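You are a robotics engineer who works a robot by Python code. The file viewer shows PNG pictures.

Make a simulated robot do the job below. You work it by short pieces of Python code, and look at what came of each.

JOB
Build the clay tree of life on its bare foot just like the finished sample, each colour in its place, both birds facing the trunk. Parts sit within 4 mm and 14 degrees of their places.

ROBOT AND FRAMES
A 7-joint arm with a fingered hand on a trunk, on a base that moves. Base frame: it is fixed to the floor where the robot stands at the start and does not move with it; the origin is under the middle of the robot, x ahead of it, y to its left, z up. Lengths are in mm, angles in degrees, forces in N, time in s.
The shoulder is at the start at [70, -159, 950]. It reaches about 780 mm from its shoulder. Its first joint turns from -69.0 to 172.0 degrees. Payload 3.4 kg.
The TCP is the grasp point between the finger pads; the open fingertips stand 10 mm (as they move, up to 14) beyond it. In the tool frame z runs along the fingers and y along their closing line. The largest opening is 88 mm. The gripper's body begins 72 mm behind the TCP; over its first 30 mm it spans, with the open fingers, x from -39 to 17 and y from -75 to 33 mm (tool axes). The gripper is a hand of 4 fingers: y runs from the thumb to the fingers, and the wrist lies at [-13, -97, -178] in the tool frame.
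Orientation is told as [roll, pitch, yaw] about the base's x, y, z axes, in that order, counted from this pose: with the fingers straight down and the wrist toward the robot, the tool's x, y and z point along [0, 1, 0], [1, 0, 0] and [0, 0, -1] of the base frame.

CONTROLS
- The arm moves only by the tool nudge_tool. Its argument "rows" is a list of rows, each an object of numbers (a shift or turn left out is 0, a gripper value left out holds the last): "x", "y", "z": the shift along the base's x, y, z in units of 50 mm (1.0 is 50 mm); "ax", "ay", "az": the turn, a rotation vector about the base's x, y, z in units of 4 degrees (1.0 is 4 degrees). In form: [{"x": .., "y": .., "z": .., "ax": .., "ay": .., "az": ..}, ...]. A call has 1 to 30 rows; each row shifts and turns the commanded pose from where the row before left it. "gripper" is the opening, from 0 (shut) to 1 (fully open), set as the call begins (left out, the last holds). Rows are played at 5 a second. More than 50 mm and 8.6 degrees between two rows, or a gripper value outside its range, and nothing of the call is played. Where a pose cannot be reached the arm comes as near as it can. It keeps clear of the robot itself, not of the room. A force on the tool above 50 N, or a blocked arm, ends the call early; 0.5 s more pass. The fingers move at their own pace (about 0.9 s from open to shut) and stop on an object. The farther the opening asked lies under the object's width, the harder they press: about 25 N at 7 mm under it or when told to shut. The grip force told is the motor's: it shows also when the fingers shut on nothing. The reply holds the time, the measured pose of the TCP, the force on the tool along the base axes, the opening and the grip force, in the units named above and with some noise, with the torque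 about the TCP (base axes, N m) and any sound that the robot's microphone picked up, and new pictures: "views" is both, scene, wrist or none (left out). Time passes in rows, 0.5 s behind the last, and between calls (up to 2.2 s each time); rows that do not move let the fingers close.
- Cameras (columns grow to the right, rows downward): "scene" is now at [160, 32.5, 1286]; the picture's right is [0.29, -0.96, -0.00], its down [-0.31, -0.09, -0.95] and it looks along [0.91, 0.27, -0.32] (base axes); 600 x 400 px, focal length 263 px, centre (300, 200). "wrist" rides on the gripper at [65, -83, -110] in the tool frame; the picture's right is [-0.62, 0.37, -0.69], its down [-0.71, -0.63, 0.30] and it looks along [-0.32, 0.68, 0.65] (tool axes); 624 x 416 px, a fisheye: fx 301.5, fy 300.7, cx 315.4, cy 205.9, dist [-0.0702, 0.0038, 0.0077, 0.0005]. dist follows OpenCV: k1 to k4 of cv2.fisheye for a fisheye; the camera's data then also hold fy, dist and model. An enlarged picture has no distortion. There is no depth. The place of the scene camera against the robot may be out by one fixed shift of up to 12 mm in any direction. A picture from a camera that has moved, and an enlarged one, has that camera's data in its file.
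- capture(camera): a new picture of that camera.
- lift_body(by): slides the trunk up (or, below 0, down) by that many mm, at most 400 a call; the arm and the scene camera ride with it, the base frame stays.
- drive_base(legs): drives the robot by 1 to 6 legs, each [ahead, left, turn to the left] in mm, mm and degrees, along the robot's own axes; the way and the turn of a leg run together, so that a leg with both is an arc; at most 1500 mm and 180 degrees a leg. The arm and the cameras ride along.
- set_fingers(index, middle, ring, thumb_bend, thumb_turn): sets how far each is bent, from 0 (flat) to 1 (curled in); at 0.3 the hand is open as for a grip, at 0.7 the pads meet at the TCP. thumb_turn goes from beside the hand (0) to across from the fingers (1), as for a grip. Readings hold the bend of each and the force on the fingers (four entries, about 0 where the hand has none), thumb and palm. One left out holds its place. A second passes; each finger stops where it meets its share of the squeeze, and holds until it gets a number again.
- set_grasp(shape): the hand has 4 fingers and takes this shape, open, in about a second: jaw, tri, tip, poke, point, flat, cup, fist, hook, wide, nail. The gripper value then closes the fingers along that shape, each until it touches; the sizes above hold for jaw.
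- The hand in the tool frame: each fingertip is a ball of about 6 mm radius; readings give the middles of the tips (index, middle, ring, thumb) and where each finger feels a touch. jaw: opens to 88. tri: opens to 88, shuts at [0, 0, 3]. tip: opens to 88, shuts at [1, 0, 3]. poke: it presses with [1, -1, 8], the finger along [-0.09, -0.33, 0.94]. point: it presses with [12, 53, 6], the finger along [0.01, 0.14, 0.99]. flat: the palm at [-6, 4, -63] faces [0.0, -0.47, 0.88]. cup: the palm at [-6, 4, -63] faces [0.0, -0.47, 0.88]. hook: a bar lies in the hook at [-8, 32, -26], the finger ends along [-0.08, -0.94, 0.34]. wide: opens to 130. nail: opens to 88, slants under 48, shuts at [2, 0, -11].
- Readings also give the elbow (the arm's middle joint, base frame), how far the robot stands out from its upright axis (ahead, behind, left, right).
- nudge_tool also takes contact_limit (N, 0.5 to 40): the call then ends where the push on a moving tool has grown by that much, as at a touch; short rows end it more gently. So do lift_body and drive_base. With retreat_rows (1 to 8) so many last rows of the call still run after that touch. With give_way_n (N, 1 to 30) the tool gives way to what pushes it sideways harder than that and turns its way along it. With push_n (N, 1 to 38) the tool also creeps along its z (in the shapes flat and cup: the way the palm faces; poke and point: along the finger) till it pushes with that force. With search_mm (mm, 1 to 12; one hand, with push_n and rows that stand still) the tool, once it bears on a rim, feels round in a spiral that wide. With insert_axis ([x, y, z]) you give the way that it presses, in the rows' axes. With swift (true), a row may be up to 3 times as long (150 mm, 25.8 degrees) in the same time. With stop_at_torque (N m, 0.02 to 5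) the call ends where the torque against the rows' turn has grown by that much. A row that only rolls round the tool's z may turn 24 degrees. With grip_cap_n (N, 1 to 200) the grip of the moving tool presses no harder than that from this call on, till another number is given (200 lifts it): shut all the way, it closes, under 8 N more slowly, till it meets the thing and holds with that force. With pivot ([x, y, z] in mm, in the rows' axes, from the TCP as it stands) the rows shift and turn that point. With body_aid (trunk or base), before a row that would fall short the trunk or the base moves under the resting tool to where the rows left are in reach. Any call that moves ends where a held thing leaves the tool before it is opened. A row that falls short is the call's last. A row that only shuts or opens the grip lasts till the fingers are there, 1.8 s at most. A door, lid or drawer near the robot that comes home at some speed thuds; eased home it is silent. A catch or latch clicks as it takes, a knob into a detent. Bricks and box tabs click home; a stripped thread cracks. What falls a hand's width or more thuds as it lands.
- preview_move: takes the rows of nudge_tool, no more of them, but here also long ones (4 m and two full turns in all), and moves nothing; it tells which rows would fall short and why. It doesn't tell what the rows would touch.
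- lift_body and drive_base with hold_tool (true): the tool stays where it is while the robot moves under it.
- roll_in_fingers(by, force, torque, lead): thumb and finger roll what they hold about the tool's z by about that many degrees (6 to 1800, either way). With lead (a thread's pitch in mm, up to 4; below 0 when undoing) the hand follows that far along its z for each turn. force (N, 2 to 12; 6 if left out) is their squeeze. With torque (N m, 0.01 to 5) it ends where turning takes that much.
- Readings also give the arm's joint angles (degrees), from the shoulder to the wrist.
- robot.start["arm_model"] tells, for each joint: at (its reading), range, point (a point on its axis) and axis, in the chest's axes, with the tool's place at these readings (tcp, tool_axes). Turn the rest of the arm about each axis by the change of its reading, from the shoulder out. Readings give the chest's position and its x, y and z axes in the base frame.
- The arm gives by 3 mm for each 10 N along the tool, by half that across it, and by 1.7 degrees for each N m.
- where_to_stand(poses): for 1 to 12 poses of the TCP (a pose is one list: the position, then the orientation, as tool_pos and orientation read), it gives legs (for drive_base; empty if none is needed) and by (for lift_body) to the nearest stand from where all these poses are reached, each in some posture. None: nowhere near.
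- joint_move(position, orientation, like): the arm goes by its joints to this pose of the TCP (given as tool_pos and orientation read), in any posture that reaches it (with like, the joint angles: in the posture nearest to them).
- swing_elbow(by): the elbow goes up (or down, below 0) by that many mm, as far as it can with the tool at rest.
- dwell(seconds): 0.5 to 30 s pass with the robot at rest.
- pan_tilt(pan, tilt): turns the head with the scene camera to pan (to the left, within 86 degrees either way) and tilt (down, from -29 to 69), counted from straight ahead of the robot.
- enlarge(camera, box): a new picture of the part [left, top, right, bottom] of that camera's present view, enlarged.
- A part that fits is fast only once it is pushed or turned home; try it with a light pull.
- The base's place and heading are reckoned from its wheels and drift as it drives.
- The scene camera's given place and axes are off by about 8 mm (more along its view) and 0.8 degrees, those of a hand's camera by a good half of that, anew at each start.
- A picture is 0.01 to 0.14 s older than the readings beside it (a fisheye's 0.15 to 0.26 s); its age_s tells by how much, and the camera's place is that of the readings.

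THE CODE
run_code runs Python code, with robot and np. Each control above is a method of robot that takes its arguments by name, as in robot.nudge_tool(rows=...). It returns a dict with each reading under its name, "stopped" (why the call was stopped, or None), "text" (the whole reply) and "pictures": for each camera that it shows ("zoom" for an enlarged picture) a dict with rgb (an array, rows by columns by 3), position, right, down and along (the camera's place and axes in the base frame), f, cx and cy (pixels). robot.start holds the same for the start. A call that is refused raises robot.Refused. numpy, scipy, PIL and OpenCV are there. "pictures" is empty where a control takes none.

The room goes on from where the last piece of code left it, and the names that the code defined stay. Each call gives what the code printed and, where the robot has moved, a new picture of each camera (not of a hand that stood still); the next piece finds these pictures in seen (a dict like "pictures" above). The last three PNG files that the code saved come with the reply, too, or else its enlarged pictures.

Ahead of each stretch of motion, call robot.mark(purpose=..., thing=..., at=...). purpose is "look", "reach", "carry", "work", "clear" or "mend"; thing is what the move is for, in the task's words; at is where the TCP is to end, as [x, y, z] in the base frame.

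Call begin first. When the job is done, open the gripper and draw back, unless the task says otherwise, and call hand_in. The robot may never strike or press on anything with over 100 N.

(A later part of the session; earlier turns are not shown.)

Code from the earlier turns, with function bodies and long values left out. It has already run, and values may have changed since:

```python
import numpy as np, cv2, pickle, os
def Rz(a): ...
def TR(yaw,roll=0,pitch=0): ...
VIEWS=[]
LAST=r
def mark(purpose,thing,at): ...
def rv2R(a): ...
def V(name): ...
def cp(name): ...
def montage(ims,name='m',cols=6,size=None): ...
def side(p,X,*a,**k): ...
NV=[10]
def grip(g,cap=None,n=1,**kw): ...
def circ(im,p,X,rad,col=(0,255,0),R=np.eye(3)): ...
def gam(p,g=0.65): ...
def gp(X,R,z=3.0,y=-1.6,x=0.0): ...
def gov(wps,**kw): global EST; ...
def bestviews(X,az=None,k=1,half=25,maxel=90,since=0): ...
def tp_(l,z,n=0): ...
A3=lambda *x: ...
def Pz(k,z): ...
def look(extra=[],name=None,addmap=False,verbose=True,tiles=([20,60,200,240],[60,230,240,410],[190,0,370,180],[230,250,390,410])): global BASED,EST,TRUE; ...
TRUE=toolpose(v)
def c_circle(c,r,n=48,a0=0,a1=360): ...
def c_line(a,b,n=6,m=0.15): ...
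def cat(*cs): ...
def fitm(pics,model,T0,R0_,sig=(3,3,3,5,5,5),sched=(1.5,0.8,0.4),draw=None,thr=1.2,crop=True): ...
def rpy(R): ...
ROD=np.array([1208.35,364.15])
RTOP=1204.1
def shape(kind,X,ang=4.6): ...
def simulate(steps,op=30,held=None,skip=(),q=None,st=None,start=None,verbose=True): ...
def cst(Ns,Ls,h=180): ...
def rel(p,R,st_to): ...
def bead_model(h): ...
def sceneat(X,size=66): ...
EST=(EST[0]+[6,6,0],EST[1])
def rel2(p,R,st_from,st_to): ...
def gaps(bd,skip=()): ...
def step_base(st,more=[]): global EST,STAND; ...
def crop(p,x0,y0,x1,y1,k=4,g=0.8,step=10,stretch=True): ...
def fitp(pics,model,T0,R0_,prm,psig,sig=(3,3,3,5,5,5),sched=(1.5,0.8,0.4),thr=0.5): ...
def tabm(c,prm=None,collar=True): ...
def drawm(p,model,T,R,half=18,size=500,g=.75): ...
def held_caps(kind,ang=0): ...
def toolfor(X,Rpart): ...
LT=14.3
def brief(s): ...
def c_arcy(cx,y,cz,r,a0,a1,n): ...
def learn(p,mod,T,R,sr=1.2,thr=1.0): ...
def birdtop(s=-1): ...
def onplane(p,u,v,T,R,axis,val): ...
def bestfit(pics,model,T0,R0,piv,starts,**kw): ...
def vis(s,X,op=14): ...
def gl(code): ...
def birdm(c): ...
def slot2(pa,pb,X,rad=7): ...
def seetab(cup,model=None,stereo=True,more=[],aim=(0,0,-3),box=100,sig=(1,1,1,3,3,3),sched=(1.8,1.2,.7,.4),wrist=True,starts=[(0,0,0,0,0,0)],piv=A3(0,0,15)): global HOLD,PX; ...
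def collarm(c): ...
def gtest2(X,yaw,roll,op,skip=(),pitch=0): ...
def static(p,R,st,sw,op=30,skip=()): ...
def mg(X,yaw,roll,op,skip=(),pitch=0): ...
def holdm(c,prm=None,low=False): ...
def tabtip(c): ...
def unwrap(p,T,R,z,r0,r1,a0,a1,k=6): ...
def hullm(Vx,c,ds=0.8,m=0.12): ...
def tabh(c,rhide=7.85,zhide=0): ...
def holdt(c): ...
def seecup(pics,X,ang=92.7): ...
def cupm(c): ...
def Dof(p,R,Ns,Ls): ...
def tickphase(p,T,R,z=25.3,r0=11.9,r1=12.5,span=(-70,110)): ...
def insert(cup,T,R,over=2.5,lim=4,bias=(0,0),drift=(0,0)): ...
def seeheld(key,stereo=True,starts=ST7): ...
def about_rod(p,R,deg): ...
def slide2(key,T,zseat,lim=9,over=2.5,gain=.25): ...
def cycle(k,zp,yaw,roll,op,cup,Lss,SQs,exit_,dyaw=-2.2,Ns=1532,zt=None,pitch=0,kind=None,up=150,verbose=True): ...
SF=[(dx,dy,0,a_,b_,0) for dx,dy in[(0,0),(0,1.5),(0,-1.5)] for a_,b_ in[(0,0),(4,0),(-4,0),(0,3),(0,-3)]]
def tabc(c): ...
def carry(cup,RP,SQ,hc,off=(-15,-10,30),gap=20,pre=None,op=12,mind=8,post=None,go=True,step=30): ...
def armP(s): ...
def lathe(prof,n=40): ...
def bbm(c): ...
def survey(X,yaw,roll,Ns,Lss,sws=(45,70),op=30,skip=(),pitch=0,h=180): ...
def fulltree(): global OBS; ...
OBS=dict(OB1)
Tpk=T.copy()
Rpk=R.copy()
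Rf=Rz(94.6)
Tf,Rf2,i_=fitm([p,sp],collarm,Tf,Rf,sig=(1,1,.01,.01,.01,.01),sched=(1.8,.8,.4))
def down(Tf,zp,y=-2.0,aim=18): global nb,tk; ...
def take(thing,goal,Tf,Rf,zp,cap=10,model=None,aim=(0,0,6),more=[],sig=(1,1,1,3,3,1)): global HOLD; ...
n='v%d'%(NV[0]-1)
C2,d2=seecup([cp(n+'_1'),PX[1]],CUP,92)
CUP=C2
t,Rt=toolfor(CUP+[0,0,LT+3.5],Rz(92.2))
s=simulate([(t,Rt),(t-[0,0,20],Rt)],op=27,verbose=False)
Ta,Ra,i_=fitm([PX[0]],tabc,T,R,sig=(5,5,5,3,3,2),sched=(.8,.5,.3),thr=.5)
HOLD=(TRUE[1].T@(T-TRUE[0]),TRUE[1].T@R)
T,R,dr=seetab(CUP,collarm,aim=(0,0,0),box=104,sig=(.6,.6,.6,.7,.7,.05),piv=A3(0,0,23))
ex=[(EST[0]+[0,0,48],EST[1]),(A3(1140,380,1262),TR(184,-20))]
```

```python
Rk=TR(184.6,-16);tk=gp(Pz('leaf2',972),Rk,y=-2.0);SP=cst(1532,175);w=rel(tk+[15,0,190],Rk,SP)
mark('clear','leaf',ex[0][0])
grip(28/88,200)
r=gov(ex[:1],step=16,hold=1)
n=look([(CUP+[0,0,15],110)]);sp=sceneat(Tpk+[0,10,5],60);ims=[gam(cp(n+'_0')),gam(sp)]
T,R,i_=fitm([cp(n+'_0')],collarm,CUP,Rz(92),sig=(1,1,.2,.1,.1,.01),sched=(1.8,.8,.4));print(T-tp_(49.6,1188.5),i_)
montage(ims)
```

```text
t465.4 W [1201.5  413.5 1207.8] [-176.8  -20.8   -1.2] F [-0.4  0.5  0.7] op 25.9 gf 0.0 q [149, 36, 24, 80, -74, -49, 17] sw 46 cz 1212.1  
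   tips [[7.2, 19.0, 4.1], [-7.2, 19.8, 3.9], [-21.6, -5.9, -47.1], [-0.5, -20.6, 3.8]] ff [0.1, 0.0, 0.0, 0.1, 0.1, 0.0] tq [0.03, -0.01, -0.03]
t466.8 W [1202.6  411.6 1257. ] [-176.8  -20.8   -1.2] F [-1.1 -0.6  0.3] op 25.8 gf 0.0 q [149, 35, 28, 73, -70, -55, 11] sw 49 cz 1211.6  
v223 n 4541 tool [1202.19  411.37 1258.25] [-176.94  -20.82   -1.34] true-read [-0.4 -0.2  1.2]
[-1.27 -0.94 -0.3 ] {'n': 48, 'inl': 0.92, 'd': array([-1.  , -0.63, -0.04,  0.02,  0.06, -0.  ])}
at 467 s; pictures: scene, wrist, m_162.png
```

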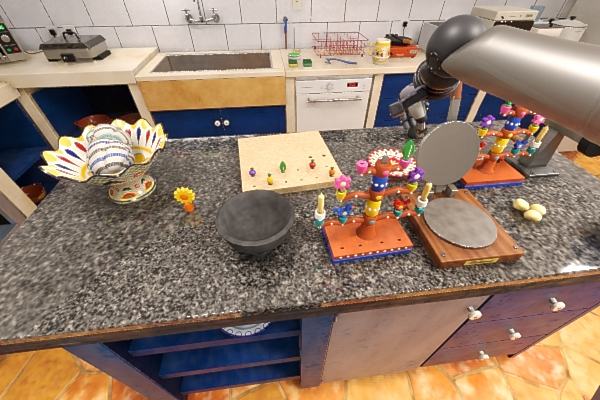

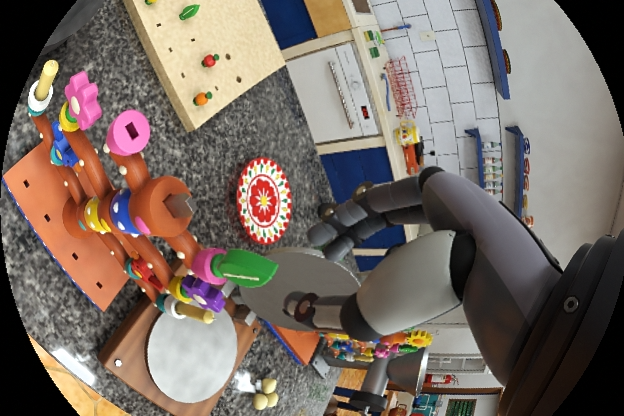

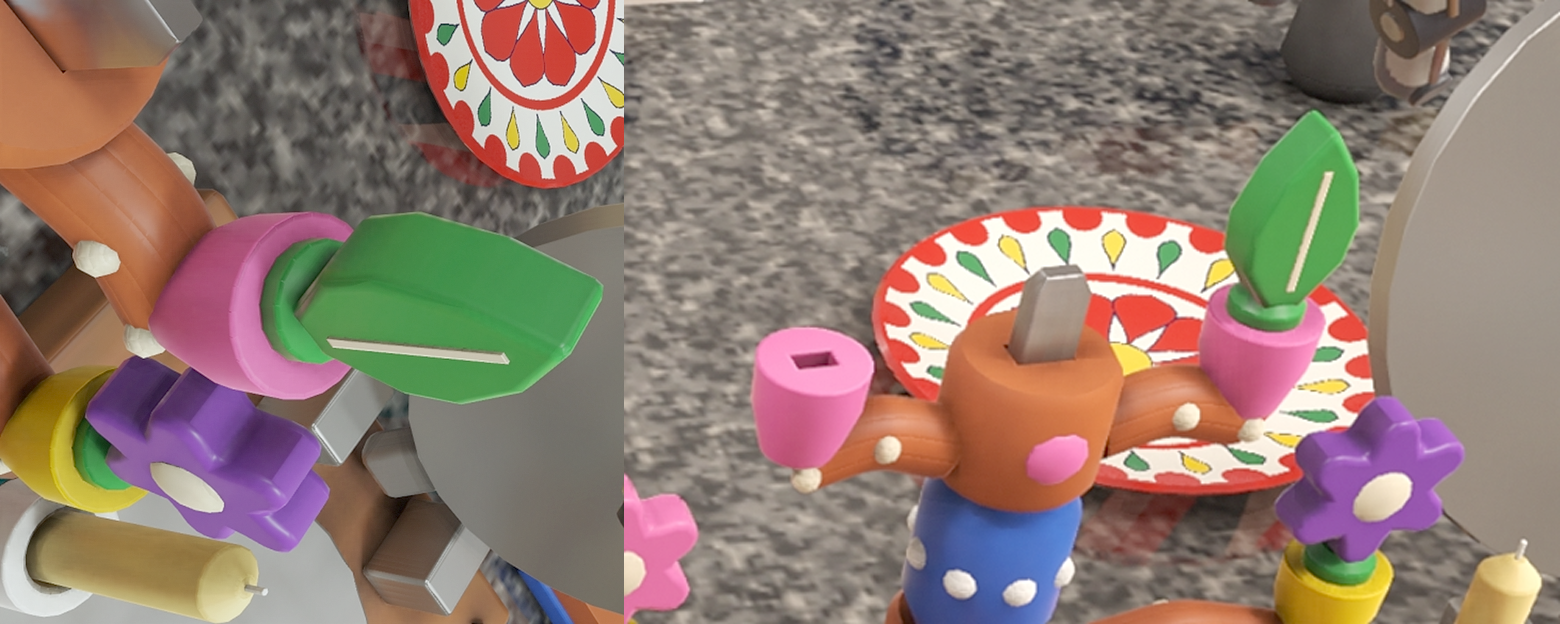

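```python
def approach(thing,k,wps,SP,zp,op,hover=38,fit=None,mina=20,gripper=None):
    global Tf
    s=simulate(wps+[('base',SP),(tk+[0,0,80],Rk),(tk,Rk)],op=op,skip=(k,),verbose=False);print(brief(s))
    assert s['mm'][0]>10 and s['D']<562 and min([x[0] for k_,x in s['gaps'].items() if k_.startswith('ARM')]+[99])>=mina
    mark('reach',thing,tk);kw={} if gripper is None else dict(gripper=gripper)
    gov(wps,step=32,rstep=7,blend=30,**kw);step_base(SP)
    s=simulate([(tk+[0,0,80],Rk),(tk,Rk)],op=op,skip=(k,),verbose=False);print(brief(s))
    assert min([x[0] for k_,x in s['gaps'].items() if k_.startswith('ARM')]+[99])>=mina-4 and s['D']<566
    gov([(tk+[0,0,80],Rk),(tk+[0,0,hover],Rk)],step=24,blend=12,hold=2)
    Tf=Pz(k,949.7);n=look([(Tf+[0,0,18],110)]);print(TRUE[0]-tk)
    sp=sceneat(Tf+[0,0,20],44);p=cp(n+'_0');return p,sp
p,sp=approach('leaf','leaf2',ex[1:]+[w],SP,22,27)
Tf,Rf2,i_=fitm([p,sp],collarm,Tf,Rf,sig=(1,1,.01,.01,.01,.01),sched=(1.8,.8,.4));print(Tf-Pz('leaf2',949.7),i_)
assert np.abs(Tf-Pz('leaf2',949.7)).max()<2 and i_['inl']>.6
im=gam(p,.7);circ(im,p,Tf+[0,0,2.85],7.85);circ(im,p,Tf,7.85,(255,0,0))
montage([im,down(Tf,22)])
```

```text
mm (24, 1) D 550 head 317 arm [] [(17, 'leafR', 'thumb1')] sw 29 q [105, 7, 28, 48, -71, -34, 34]
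t469.1 W [1113.8  248.2 1161.8] [-175.3  -16.3    0. ] F [-0.1  0.2  0.2] op 25.8 gf 0.0 q [125, 11, 35, 52, -63, -51, 20] sw 36 cz 1210.9  
t471.1 W [ 909.4  169.3 1160.8] [-175.5  -16.2    0.1] F [ 0.5 -0.1 -0.1] op 25.8 gf 0.1 q [124, 11, 35, 52, -63, -51, 20] sw 36 cz 1211.2  
base [1604.1   20.3 -180.4] wanted [1601.9   16.4  180. ] [746.0, 259.0, 254.0, 271.0]
rebased [-0.1  4.5] base [1608.4   19.5 -180.4]
v225 n 5311 tool [ 913.96  169.22 1165.44] [-175.62  -16.25   -0.02] true-read [0.  0.  4.6]
mm (29, 2) D 554 head 321 arm [] [] sw 30 q [102, 6, 29, 43, -69, -35, 30]
t473.3 W [ 894.9  164.2 1009.7] [-175.4  -16.2    0. ] F [ 0.5 -0.  -0.2] op 25.8 gf 0.2 q [108, 7, 30, 49, -69, -37, 31] sw 31 cz 1211.5  
rebased [0.  1.5] base [1607.7   18.4 -180.4]
v226 n 1745 tool [ 894.17  162.91 1013.73] [-175.59  -16.26    0.08] true-read [0. 0. 4.]
[ 1.7   0.51 38.85]
[-0.76  0.27  0.49] {'n': 96, 'inl': 0.8, 'd': array([-0.76,  0.27,  0.49,  0.  , -0.  , -0.  ])}
t475.5 W [892.5 160.9 970.8] [-175.   -15.7   -0. ] F [-0.1  0.1 -0.3] op 25.8 gf 0.1 q [103, 6, 29, 45, -69, -34, 31] sw 30 cz 1211.5  
v228 n 884 tool [890.75 162.21 975.44] [-175.09  -15.75    0.01] true-read [-1.7  1.3  4.6]
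[-0.96 -0.45  0.37] None [0.0, 0.0, 0.0, 0.0, 0.0, 0.0] part in tool [-0.26 -3.    3.45]
at 476 s; pictures: scene, wrist, m_163.png
```

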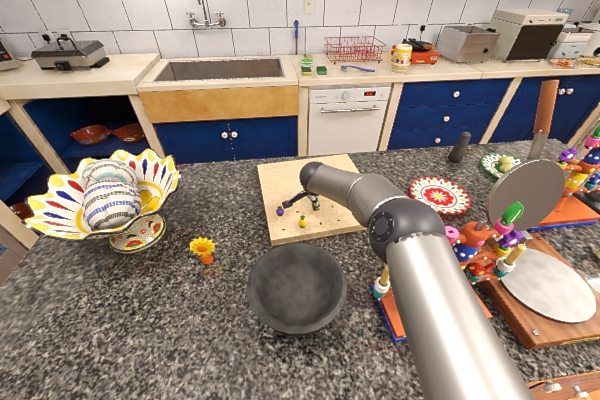

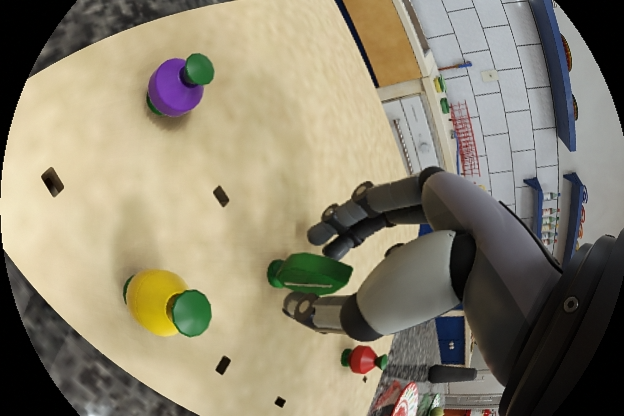

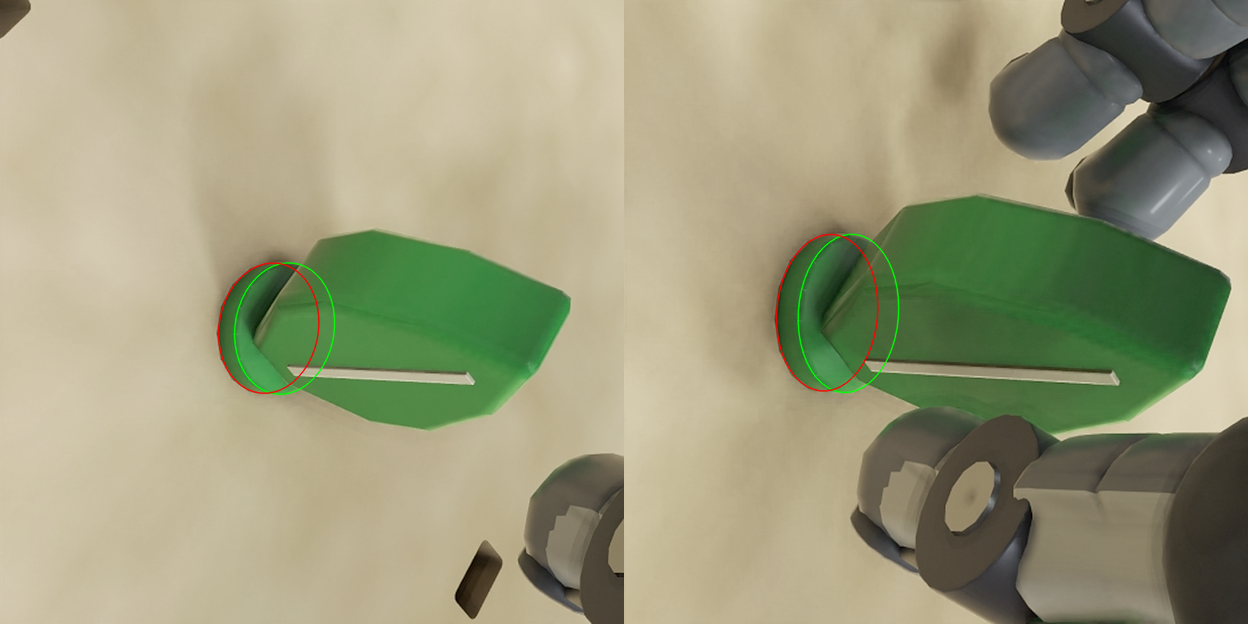

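```python
CUP=tp_(-49.6,1188.6)+[0.4,-0.6,0]
T,R,dr=take('leaf',CUP+[0,0,24],Tf,Rf,22);montage(dr+[gam(PX[0])])
def wonly(model,T,R):
    Ta,Ra,i_=fitm([PX[0]],model,T,R,sig=(5,5,5,3,3,1),sched=(.8,.5,.3),thr=.5);print('wrist only',(Ta-T).round(2),rpy(Ra),i_['inl']);return Ta,Ra
Ta,Ra=wonly(tabc,T,R)
OBS.pop('leaf2',None);hc=held_caps('leaf',-90)
for Lq in(180,220): carry(CUP,Rz(92.6),cst(1740,Lq),hc,off=(-15,-10,22),pre=[(EST[0]+[10,0,100],EST[1])],go=False)
```

```text
t477.4 W [892.6 161.1 970.6] [-175.   -15.7   -0. ] F [ 0.3  0.  -0. ] op 6.2 gf 9.9 q [103, 6, 29, 45, -69, -34, 31] sw 30 cz 1211.5  
   tips [[8.5, 9.0, 2.1], [-7.0, 9.0, 2.8], [-20.7, -6.3, -52.3], [0.6, -10.7, 3.9]] ff [4.8, 4.9, 0.0, 0.0, 10.4, 0.0] tq [-0.01, -0.02, 0.01]
t479.5 W [ 891.8  160.2 1031.3] [-175.   -15.7   -0. ] F [-0.  -0.2 -0. ] op 5.6 gf 9.8 q [110, 8, 30, 48, -66, -39, 27] sw 31 cz 1211.5  
v229 collar-cup [-0.44 -0.46 61.95] tip-cup [ 0.15  0.07 47.67] rpy [-2.6  -1.83 96.84] moved [-1.15 -0.58  2.11] 146 0.68
[4.8, 5.0, 0.1, 0.0, 9.9, 0.0]
wrist only [-0.25  0.35 -0.81] [-3.86  0.12 96.55] 1.0
[-179.3  -13.8   -2.5] [ 995.  305. 1268.] mm (19, 1) D 548 head 316 arm [] [(15, 'pink', 'held4')] sw 48 q [151, 36, 27, 77, -67, -53, 17] [(15, 'thumb1'), (24, 'thumb2')]
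[-179.3  -13.8   -2.5] [ 995.  265. 1268.] mm (19, 1) D 548 head 309 arm [] [(15, 'pink', 'held4')] sw 44 q [151, 32, 28, 80, -67, -52, 23] [(15, 'thumb1'), (23, 'thumb2')]
at 480 s; pictures: scene, wrist, m_164.png
```

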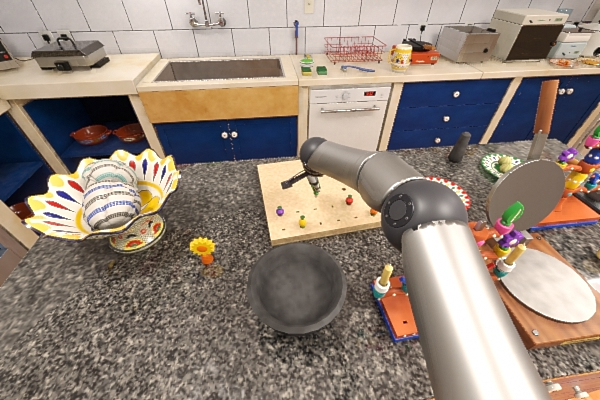

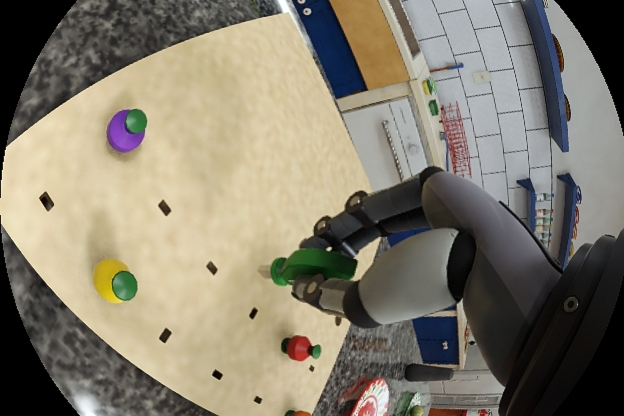

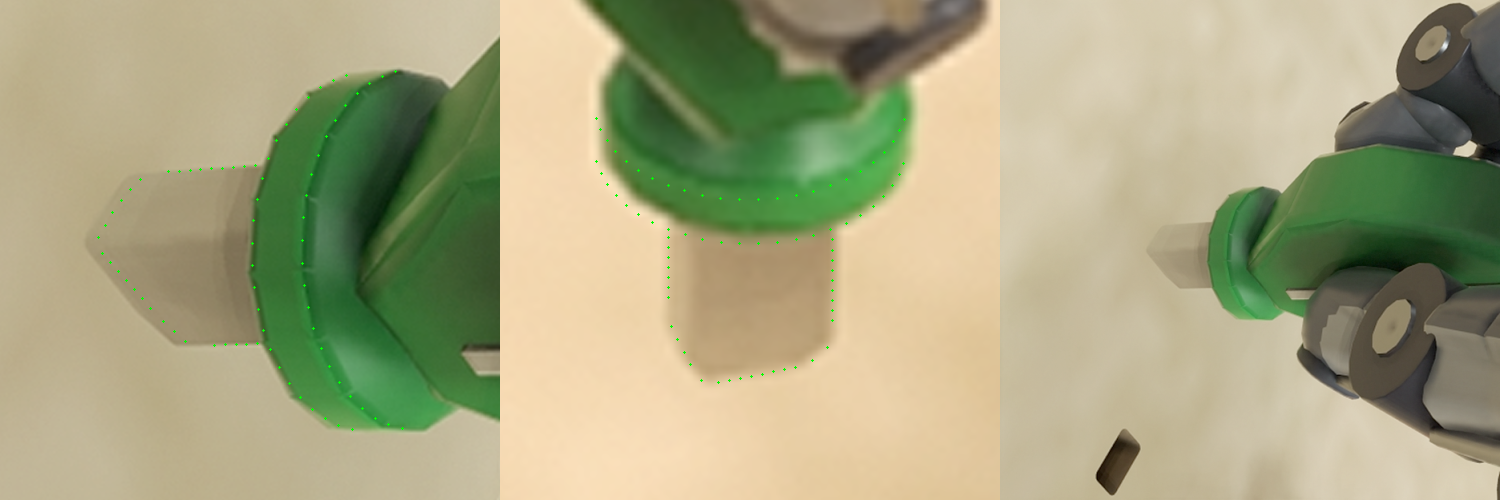

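```python
HOLD=(TRUE[1].T@(Ta-TRUE[0]),TRUE[1].T@Ra)
carry(CUP,Rz(93),cst(1740,185),hc,off=(-15,-10,22),pre=[(EST[0]+[10,0,100],EST[1])])
T,R,dr=seetab(CUP,tabc,aim=(0,0,0),box=104,sig=(1,1,1,3,3,1),more=[(CUP,80)],piv=A3(0,0,22),starts=SF[:5]);Ta,Ra=wonly(tabc,T,R)
n='v%d'%(NV[0]-1);C2,d2=seecup([cp(n+'_1'),PX[1]],CUP,93);montage(dr+d2,cols=4,size=380)
```

```text
[-178.6  -15.7   -3.9] [ 996.  299. 1269.] mm (17, 1) D 548 head 313 arm [] [(16, 'pink', 'held4')] sw 46 q [153, 35, 26, 80, -69, -51, 19] [(15, 'thumb1'), (23, 'thumb2')]
t482.4 W [ 997.2  299.7 1266.4] [-178.9  -15.6   -3.5] F [ 0.5  0.4 -0.4] op 5.6 gf 9.4 q [149, 32, 29, 73, -66, -54, 16] sw 47 cz 1212.9  
t484.7 W [1191.5  304.3 1264.4] [-178.6  -15.8   -3.7] F [ 0.7  0.5 -0.1] op 6.1 gf 10.4 q [149, 32, 29, 73, -66, -54, 16] sw 47 cz 1212.9  
base [1806.7   26.5 -179.8] wanted [1809.9   26.4  180. ] [653.0, 260.0, 251.0, 372.0]
rebased [0.2 3. ] base [1807.8   25.3 -179.6]
v231 n 5134 tool [1191.73  301.24 1268.08] [-178.48  -15.69   -3.78] true-read [ 0.  -0.   3.7]
t485.8 W [1210.2  311.1 1245.2] [-178.4  -15.8   -3.8] F [-0.3  0.2 -0.2] op 6.1 gf 10.3 q [153, 35, 25, 81, -69, -51, 19] sw 47 cz 1212.1  
rebased [-0.   3.3] base [1804.3   25.7 -179.7]
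v232 collar-cup [-4.56 -0.91 34.93] tip-cup [-4.65 -1.05 20.63] rpy [ 0.37  0.55 90.27] moved [-0.6   0.21 -0.29] 167 0.74
wrist only [ 1.77 -2.    2.22] [ 0.44 -0.28 92.05] 0.89
cup [1210.27  314.12 1188.44] [-0.56  0.13 -0.16] 92.6 122 0.77
at 486 s; pictures: scene, wrist, m_165.png
```

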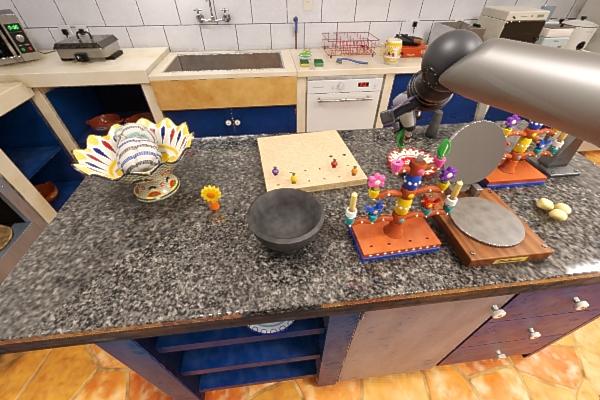

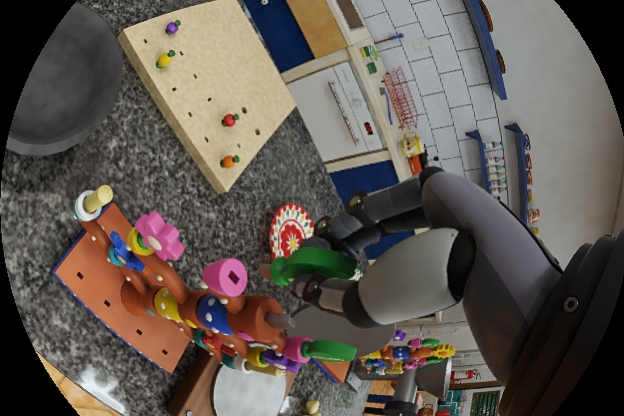

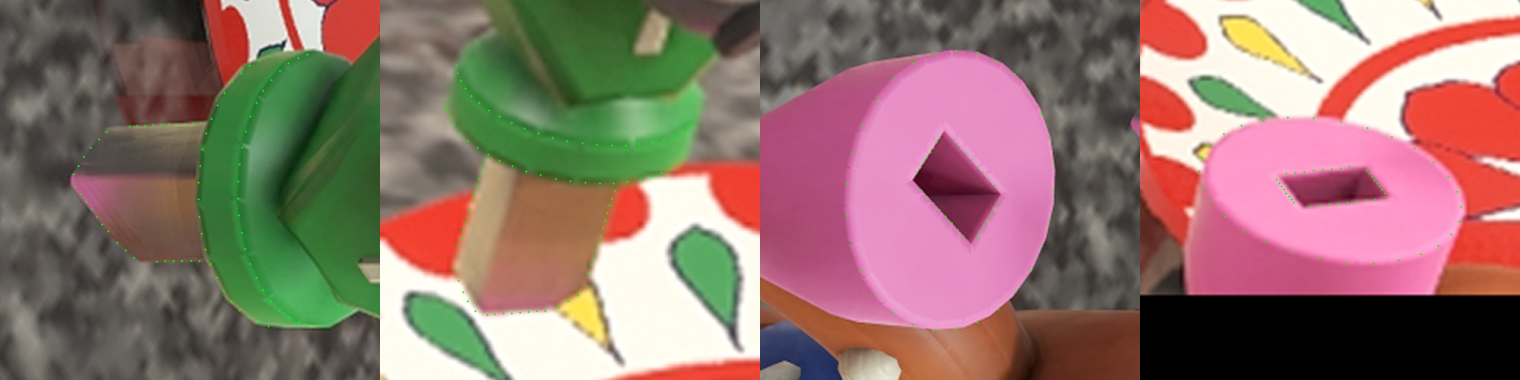

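```python
T=T+0.35*(Ta-T);R=Rz(91.3)@rv2R(A3(.4,0,0));HOLD=(TRUE[1].T@(T-TRUE[0]),TRUE[1].T@R);print(HOLD[0]+HOLD[1]@A3(0,0,22),LAST['fingertips'])
CUP=C2;t,Rt=toolfor(CUP+[0,0,LT+3.5],Rz(92.6))
s=simulate([(t,Rt),(t-[0,0,20],Rt)],op=27,verbose=False);print(brief(s))
r=gov([(t,Rt)],step=9,rstep=2,hold=3)
T,R,dr=seetab(CUP,tabc,aim=(0,0,-3),box=104,sig=(1,1,1,3,3,1),piv=A3(0,0,22),starts=SF[:5]);Ta,Ra=wonly(tabc,T,R)
C3,d2=seecup(PX,CUP,92.6);montage(dr)
```

```text
[-0.12 -0.24  1.6 ] [[8.5, 9.0, 2.1], [-7.0, 9.0, 2.8], [-20.6, -3.5, -55.2], [-0.4, -10.0, 2.2]]
mm (17, 1) D 469 head 329 arm [] [(14, 'pink', 'index1')] sw 47 q [153, 38, 23, 86, -73, -46, 23]
t487.1 W [1210.2  314.7 1226.6] [-177.6  -15.6   -3.6] F [-0.1 -0.2 -0.5] op 6.1 gf 10.0 q [154, 37, 23, 84, -71, -48, 20] sw 47 cz 1212.1  
v234 collar-cup [ 0.71  0.97 17.  ] tip-cup [0.69 0.88 2.7 ] rpy [ 0.09  0.36 92.21] moved [-0.28  0.3  -0.26] 161 0.76
wrist only [ 1.21 -1.37  1.45] [ 0.19 -0.29 93.67] 0.89
cup [1210.35  314.17 1188.44] [ 0.08  0.05 -0.  ] 92.92 115 0.75
at 487 s; pictures: scene, wrist, m_166.png
```

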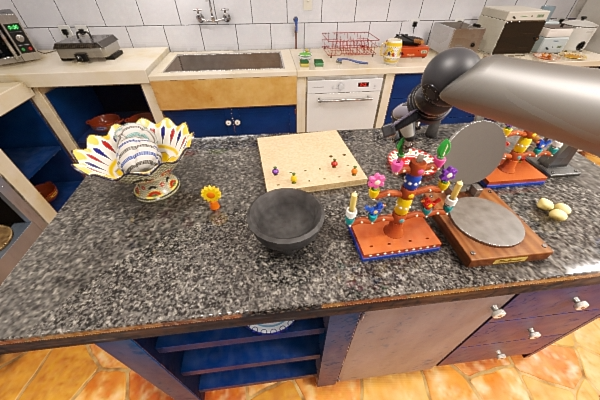

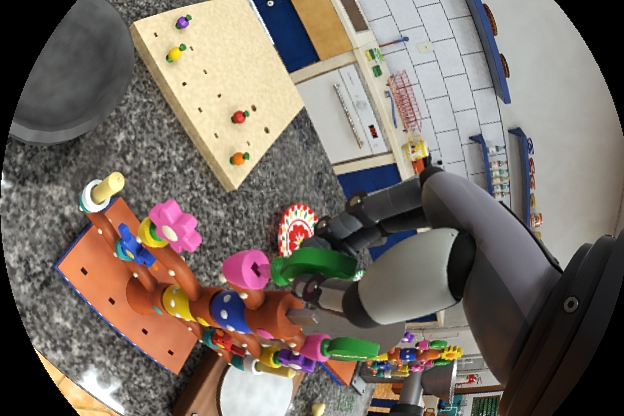

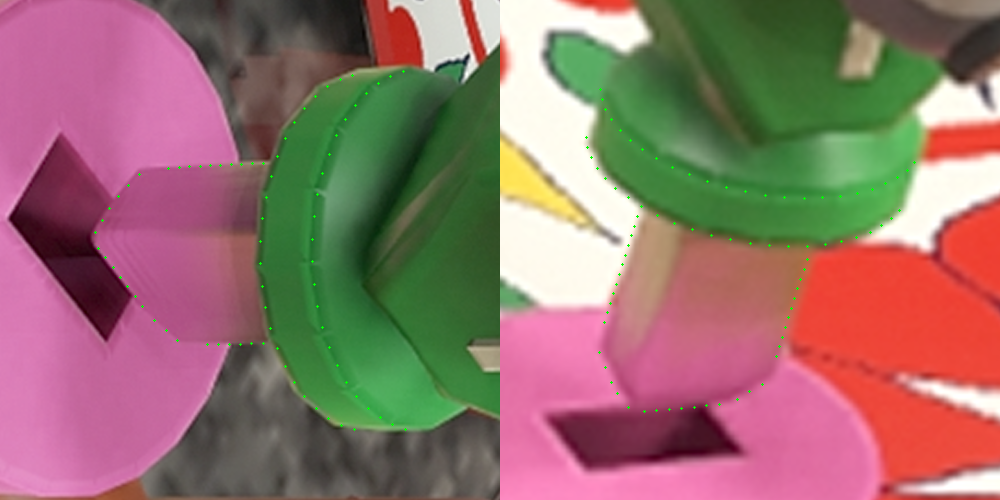

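```python
T=T+0.2*(Ta-T);HOLD=(TRUE[1].T@(T-TRUE[0]),TRUE[1].T@R)
r=insert(CUP,T,R,over=1.5,lim=3)
T,R,dr=seetab(CUP,collarm,aim=(0,0,0),box=104,sig=(.6,.6,.6,.3,.3,.05),piv=A3(0,0,23));montage(dr+[gam(PX[1])])
OBS['leafL']=shape('leaf',CUP,2.4)
print(OBS['sun'])
bv=bestviews(A3(1017,-146,965),k=4,half=40,since=len(VIEWS)-110);print(bv)
montage([side(cp(nm),A3(1017,-146,968),half=(40,48),res=.18,az=0) for nm,_ in bv])
```

```text
t489.0 W [1210.6  312.8 1208.9] [-177.6  -15.6   -3.7] F [ 0.1 -0.2  0.9] op 6.1 gf 9.3 q [153, 37, 22, 86, -73, -45, 23] sw 46 cz 1212.1  
insert: stopped None force [0.18, -0.12, 0.87] ff [5.4, 5.7, 0.0, 0.1, 11.1, 0.1]
v236 collar-cup [-0.03  0.11  0.  ] tip-cup [ -0.12  -0.06 -14.29] rpy [ 0.35  0.64 92.19] moved [0.31 0.05 0.43] 96 0.64
[(array([1017., -154.,  940.]), array([1017., -138.,  940.]), 8), (array([1017., -166.,  965.]), array([1017., -126.,  965.]), 8), (array([1017., -168.,  980.]), array([1017., -124.,  980.]), 8), (array([1017., -166.,  992.]), array([1017., -126.,  992.]), 8), (array([1017., -154., 1003.]), array([1017., -138., 1003.]), 8)]
[('v198_3', 46), ('s296_0', 46), ('v153_0', 38), ('v231_0', 41)]
at 489 s; pictures: scene, wrist, m_167.png, m_168.png
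```

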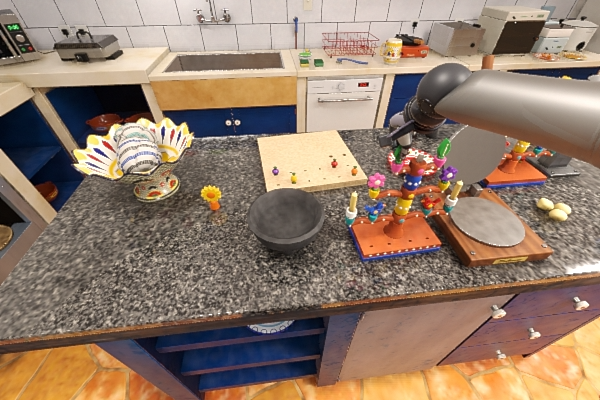

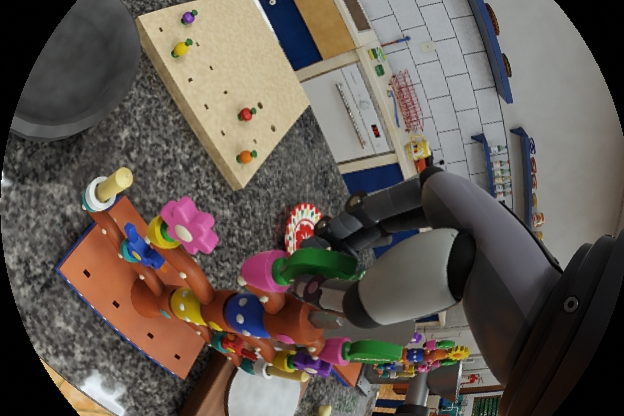

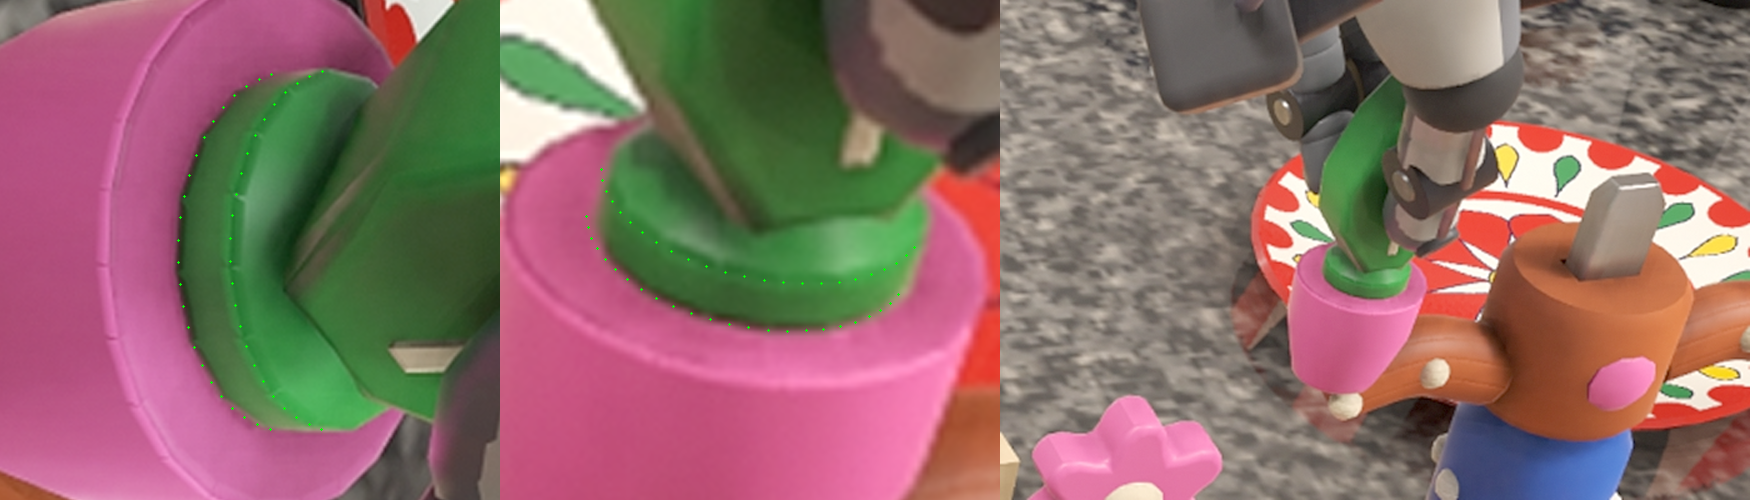

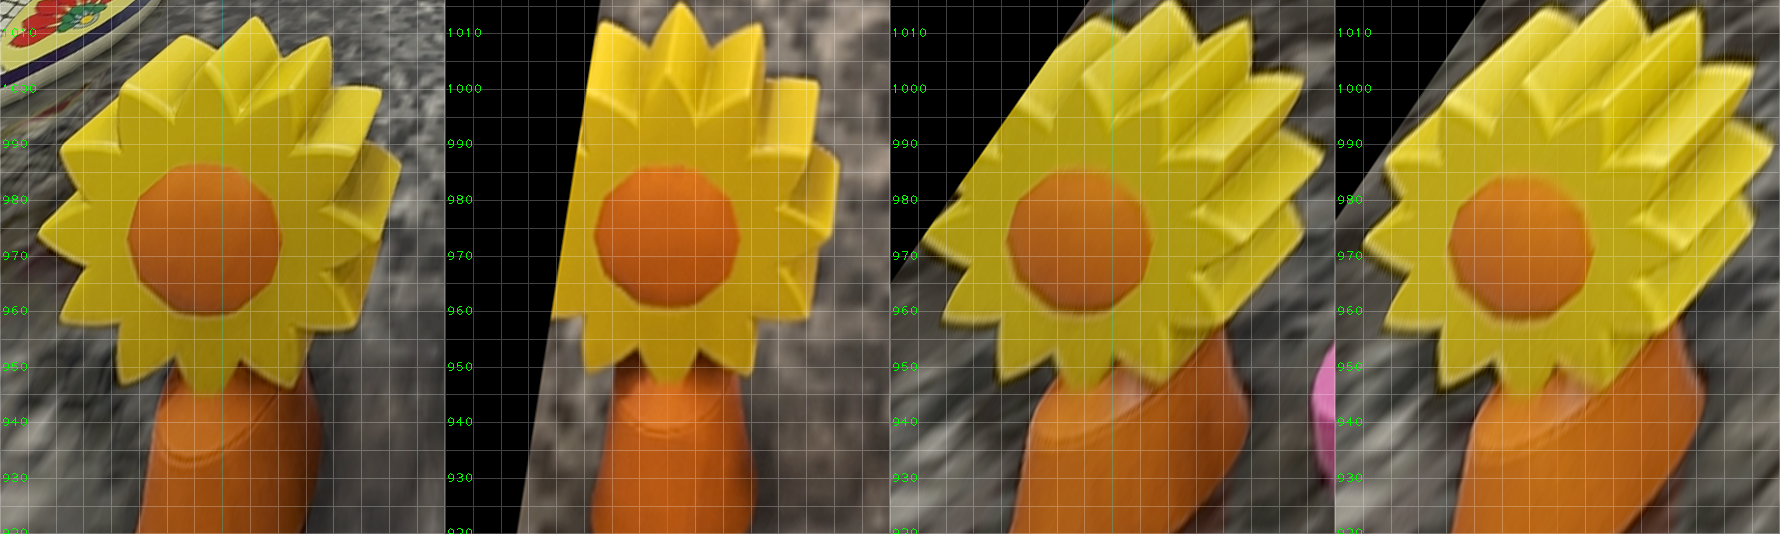

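```python
SUP=np.array([55,30,21,6.7,13.4,14.7,11.3,22.])
def sunm(c,prm=None,cone=True):
    zc,ro,ri,hy,rd,rb,rt,zt=SUP if prm is None else prm;s=np.sign(c[1]);o=[];az=np.degrees(np.arctan2(c[1],c[0]));sx=np.sign(c[0])
    P=lambda r_,a,y:[r_*np.cos(np.radians(a)),y,zc+r_*np.sin(np.radians(a))]
    d=np.array([c[0],c[2]-zc]);d/=np.linalg.norm(d)
    for a in range(0,360,30):
        for b in(-15,15):
            A_,B_=np.array(P(ro,a,0)),np.array(P(ri,a+b,0));e=(A_-B_)[[0,2]];nn=np.array([e[1],-e[0]]);nn*=np.sign(nn@(np.array(P(ri,a+3*b,0))-B_)[[0,2]]);nn/=np.linalg.norm(nn)
            if np.cos(np.radians(a))*d[0]+np.sin(np.radians(a))*d[1]<-.1 and nn@d<0 and a!=270: o.append(c_line(P(ro,a,s*hy),P(ri,a+b,s*hy),4,.25))
            if np.cos(np.radians(a))*d[0]+np.sin(np.radians(a))*d[1]>.3 and nn@d>.2: o.append(c_line(P(ro,a,-s*hy),P(ri,a+b,-s*hy),3,.25))
    o.append(c_arcy(0,s*hy,zc,rd,0,345,24))
    o.append(c_circle([0,0,0],rb,30,az-75,az+80))
    if cone:
        for sg in(1,-1):
            a=np.radians(az+sg*(90+np.degrees(np.arcsin(min(.6,(rb-rt)/zt*c[2]/np.hypot(c[0],c[1]))))*0));o.append(c_line([rb*np.cos(a),rb*np.sin(a),0],[rt*np.cos(a),rt*np.sin(a),zt],8))
    return cat(*o)
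Ts=A3(1017,-146,924.5);pics=[cp('v198_3'),cp('s296_0'),cp('v153_0')]
T,R,pr,i_=fitp(pics,sunm,Ts,Rz(90),SUP,(2,1,1,.5,.5,.5,1,.1),sig=(2,2,.01,.01,.01,3),sched=(2.5,1.5,.8,.4));print(T,rpy(R),pr.round(2),i_)
montage([drawm(q,lambda c:sunm(c,pr),T,R) for q in pics])
```

```text
[1015.53 -145.11  924.79] [ 0.01 -0.   89.15] [54.42 29.63 21.24  6.85 12.85 14.65 10.53 22.  ] {'n': 327, 'inl': 0.98}
at 489 s; pictures: m_169.png
```

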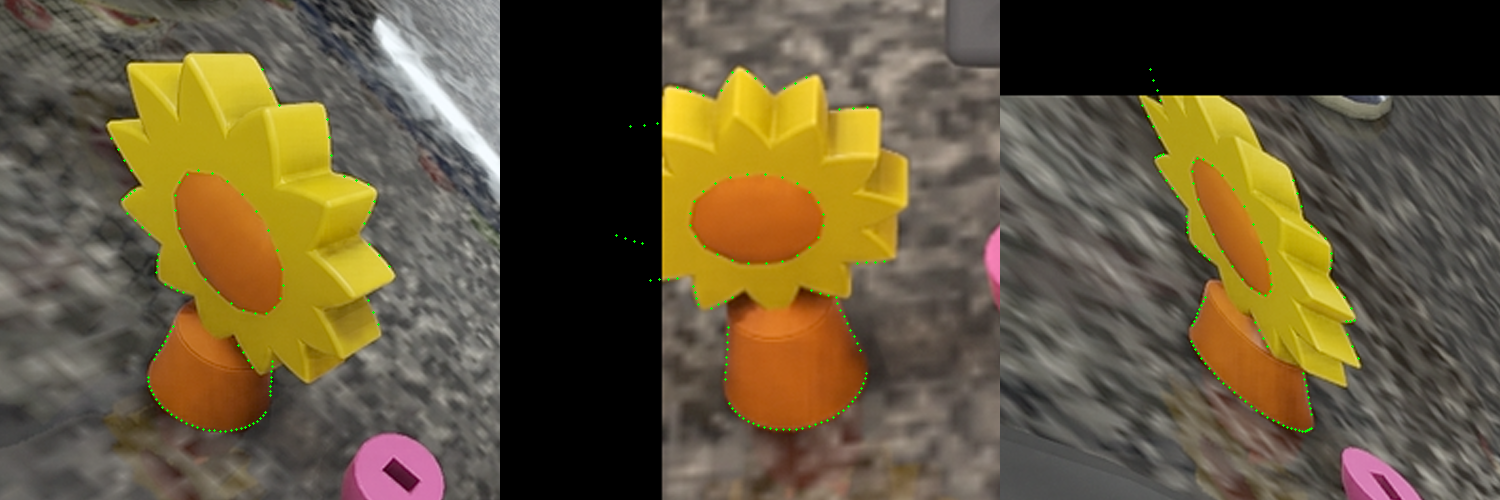

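```python
SUP=pr.copy();Ts=T.copy();Rs=Rz(89.15)
Rk=TR(179.15,5);tk=gp(Ts+[0,0,67],Rk,y=-2.2);ex=[(EST[0]+[0,0,48],EST[1]),(A3(1150,250,1255),TR(183,-12))]
for Ns,Ls in[(1620,0),(1620,50),(1600,80)]:
    SP=cst(Ns,Ls);w=rel(tk+[15,0,130],Rk,SP)
    s=simulate(ex+[w,('base',SP),(tk+[0,0,50],Rk),(tk,Rk)],op=28,skip=('sun','leafL'),verbose=False);print(Ns,Ls,w[0].round(),brief(s))
    Rp=TR(182.4,5);top=gp(np.r_[ROD,RTOP+67+18],Rp,y=-2.2);seat=gp(np.r_[ROD,1185+67],Rp,y=-2.2);SQ=cst(1725,170)
    s2=simulate([(tk+[0,0,160],Rk),(rel2(top+[-12,0,35],Rp,SP,SQ)[0],Rp),('base',SQ),(top,Rp),(seat,Rp)],op=28,q=s['q'],st=s['st'],start=s['start'],skip=('sun','floor'),verbose=False);print('   ',brief(s2),vis(s2,np.r_[ROD,1190]))
mark('clear','leaf',ex[0][0])
grip(29/88,200)
r=gov(ex[:1],step=16,hold=1)
n=look([(CUP+[0,0,15],110)]);sp=sceneat(Tpk+[0,0,12],60);ims=[gam(cp(n+'_0')),gam(sp)]
T,R,i_=fitm([cp(n+'_0')],collarm,CUP,Rz(92),sig=(1,1,.2,.1,.1,.01),sched=(1.8,.8,.4));print(T-tp_(-49.6,1188.5),i_)
montage(ims)
```

```text
1620 0 [1143.   36. 1125.] mm (16, 1) D 533 head 298 arm [] [] sw 27 q [112, 1, 29, 59, -62, -28, 53]
    mm (25, 2) D 568 head 301 arm [] [] sw 68 q [142, 48, 40, 59, -53, -64, -3] [(43, 'thumb1'), (53, 'index1')]
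1620 50 [1143.  -14. 1125.] mm (16, 1) D 538 head 289 arm [] [] sw 27 q [109, -5, 30, 52, -60, -32, 55]
    mm (18, 2) D 568 head 292 arm [] [] sw 68 q [142, 48, 40, 59, -53, -64, -3] [(43, 'thumb1'), (53, 'index1')]
1600 80 [1163.  -44. 1125.] mm (14, 2) D 533 head 273 arm [] [] sw 23 q [112, -9, 29, 57, -62, -31, 62]
    mm (14, 2) D 568 head 277 arm [] [] sw 68 q [142, 48, 40, 59, -53, -64, -3] [(43, 'thumb1'), (53, 'index1')]
t490.3 W [1209.7  314.5 1207.7] [-177.6  -15.6   -3.6] F [ 0.1 -0.3  0.5] op 27.4 gf 0.1 q [153, 37, 22, 86, -73, -45, 23] sw 46 cz 1212.1  
   tips [[6.6, 21.8, 2.6], [-7.4, 20.1, 4.2], [-20.6, -5.9, -46.6], [-0.2, -21.0, 3.0]] ff [0.1, 0.0, 0.1, 0.0, 0.0, 0.1] tq [0.03, 0.04, 0.0]
t491.6 W [1209.7  313.8 1254.8] [-177.6  -15.6   -3.6] F [-0.1 -0.3 -0.8] op 27.5 gf 0.0 q [154, 36, 26, 80, -68, -52, 17] sw 49 cz 1211.7  
v238 n 4856 tool [1210.58  313.96 1256.15] [-177.46  -15.63   -3.66] true-read [0.8 0.1 1.4]
[-0.11  0.22 -0.13] {'n': 47, 'inl': 0.96, 'd': array([ 0.05,  0.69, -0.07,  0.03,  0.06, -0.  ])}
at 492 s; pictures: scene, wrist, m_170.png
```

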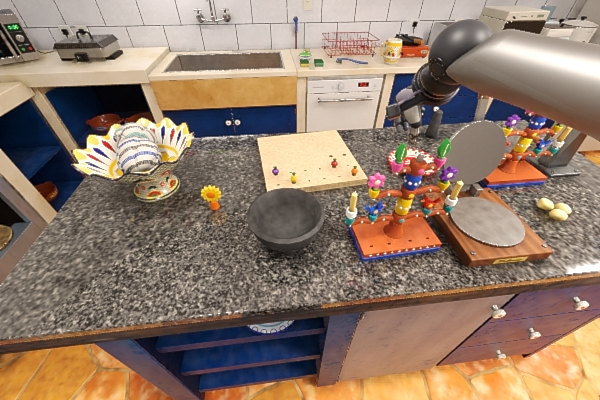

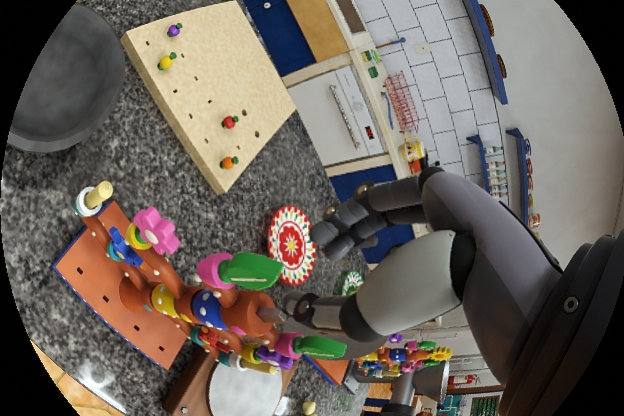

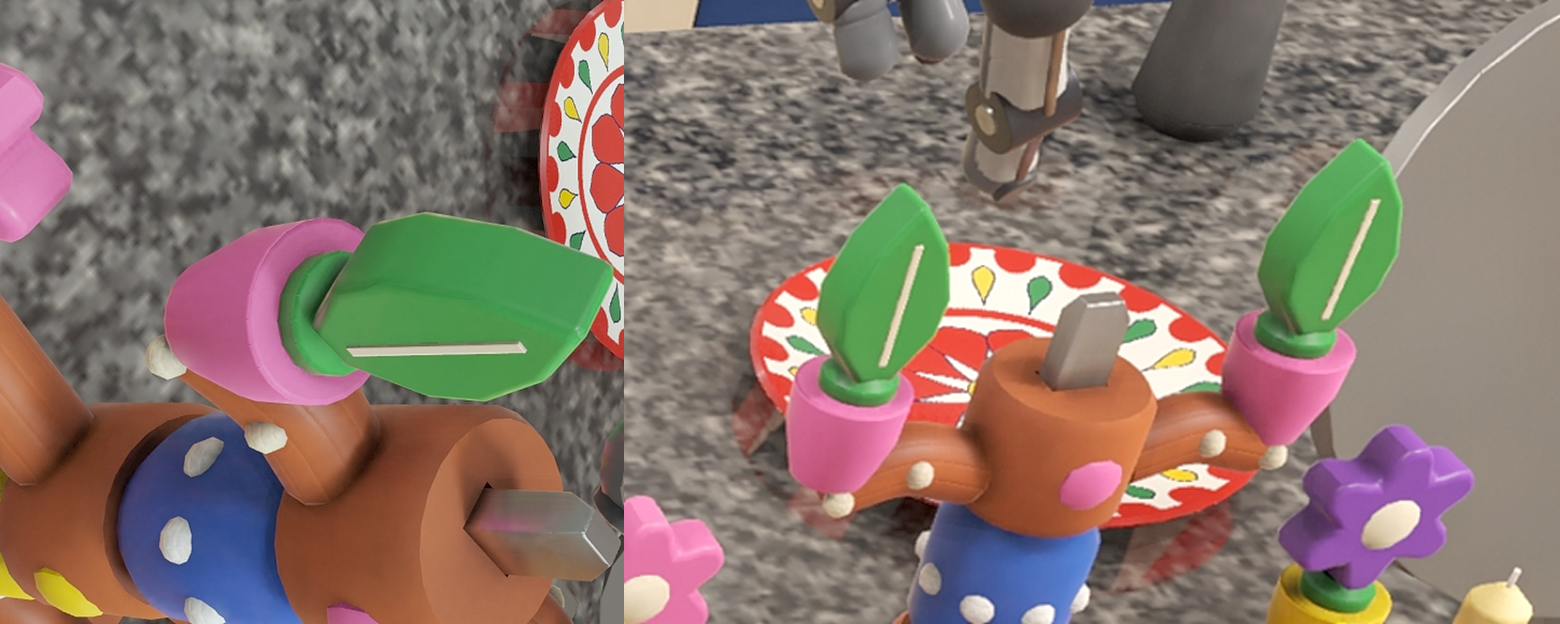

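```python
SP=cst(1615,25);w=rel(tk+[15,0,130],Rk,SP)
mark('reach','sun',tk)
r=gov(ex[1:]+[w],step=34,rstep=7,blend=30)
n=step_base(SP)
r=gov([(tk+[0,0,70],Rk),(tk+[0,0,32],Rk)],step=22,blend=12,hold=2)
n=look([(Ts+[0,0,45],130)]);print(TRUE[0]-tk)
sp=sceneat(Ts+[0,0,42],54);p=cp(n+'_0')
T,R,i_=fitm([p,sp],sunm,Ts,Rs,sig=(2,2,.1,.05,.05,2),sched=(2,1.2,.7,.4));print(T-Ts,rpy(R),i_)
montage([drawm(q,sunm,T,R) for q in(p,sp)])
```

```text
t494.6 W [1146.4   10.8 1123.6] [179.6   4.9   0.1] F [-0.9 -0.5  0.2] op 27.5 gf 0.0 q [126, 2, 36, 62, -55, -41, 48] sw 31 cz 1212.3  
t496.6 W [1030.2 -142.2 1124. ] [179.3   4.9   0.3] F [ 0.9 -0.2 -0.3] op 27.5 gf 0.0 q [126, 2, 36, 62, -55, -41, 48] sw 31 cz 1211.1  
base [1692.9 -126.2 -179.9] wanted [1684.9 -133.6  180. ] [709.0, 249.0, 263.0, 255.0]
rebased [0.1 3.8] base [1696.7 -125.1 -179.7]
v240 n 4762 tool [1033.92 -142.73 1128.16] [179.49   4.94   0.16] true-read [0.  0.  4.2]
t498.2 W [1015.4 -141.1 1023.4] [179.2   4.9  -0.2] F [ 0.   0.1 -0.1] op 27.5 gf 0.0 q [114, -1, 29, 57, -57, -31, 52] sw 26 cz 1211.9  
rebased [-0.   3.5] base [1694.2 -128.3 -179.8]
v241 n 5541 tool [1013.08 -143.67 1027.81] [179.06   4.92  -0.02] true-read [0.  0.  4.4]
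[-0.26  1.15 33.03]
[0.06 0.07 0.13] [ 0.02 -0.08 89.38] {'n': 206, 'inl': 0.9, 'd': array([0.06, 0.07, 0.13, 0.08, 0.01, 0.23])}
at 498 s; pictures: scene, wrist, m_171.png
```

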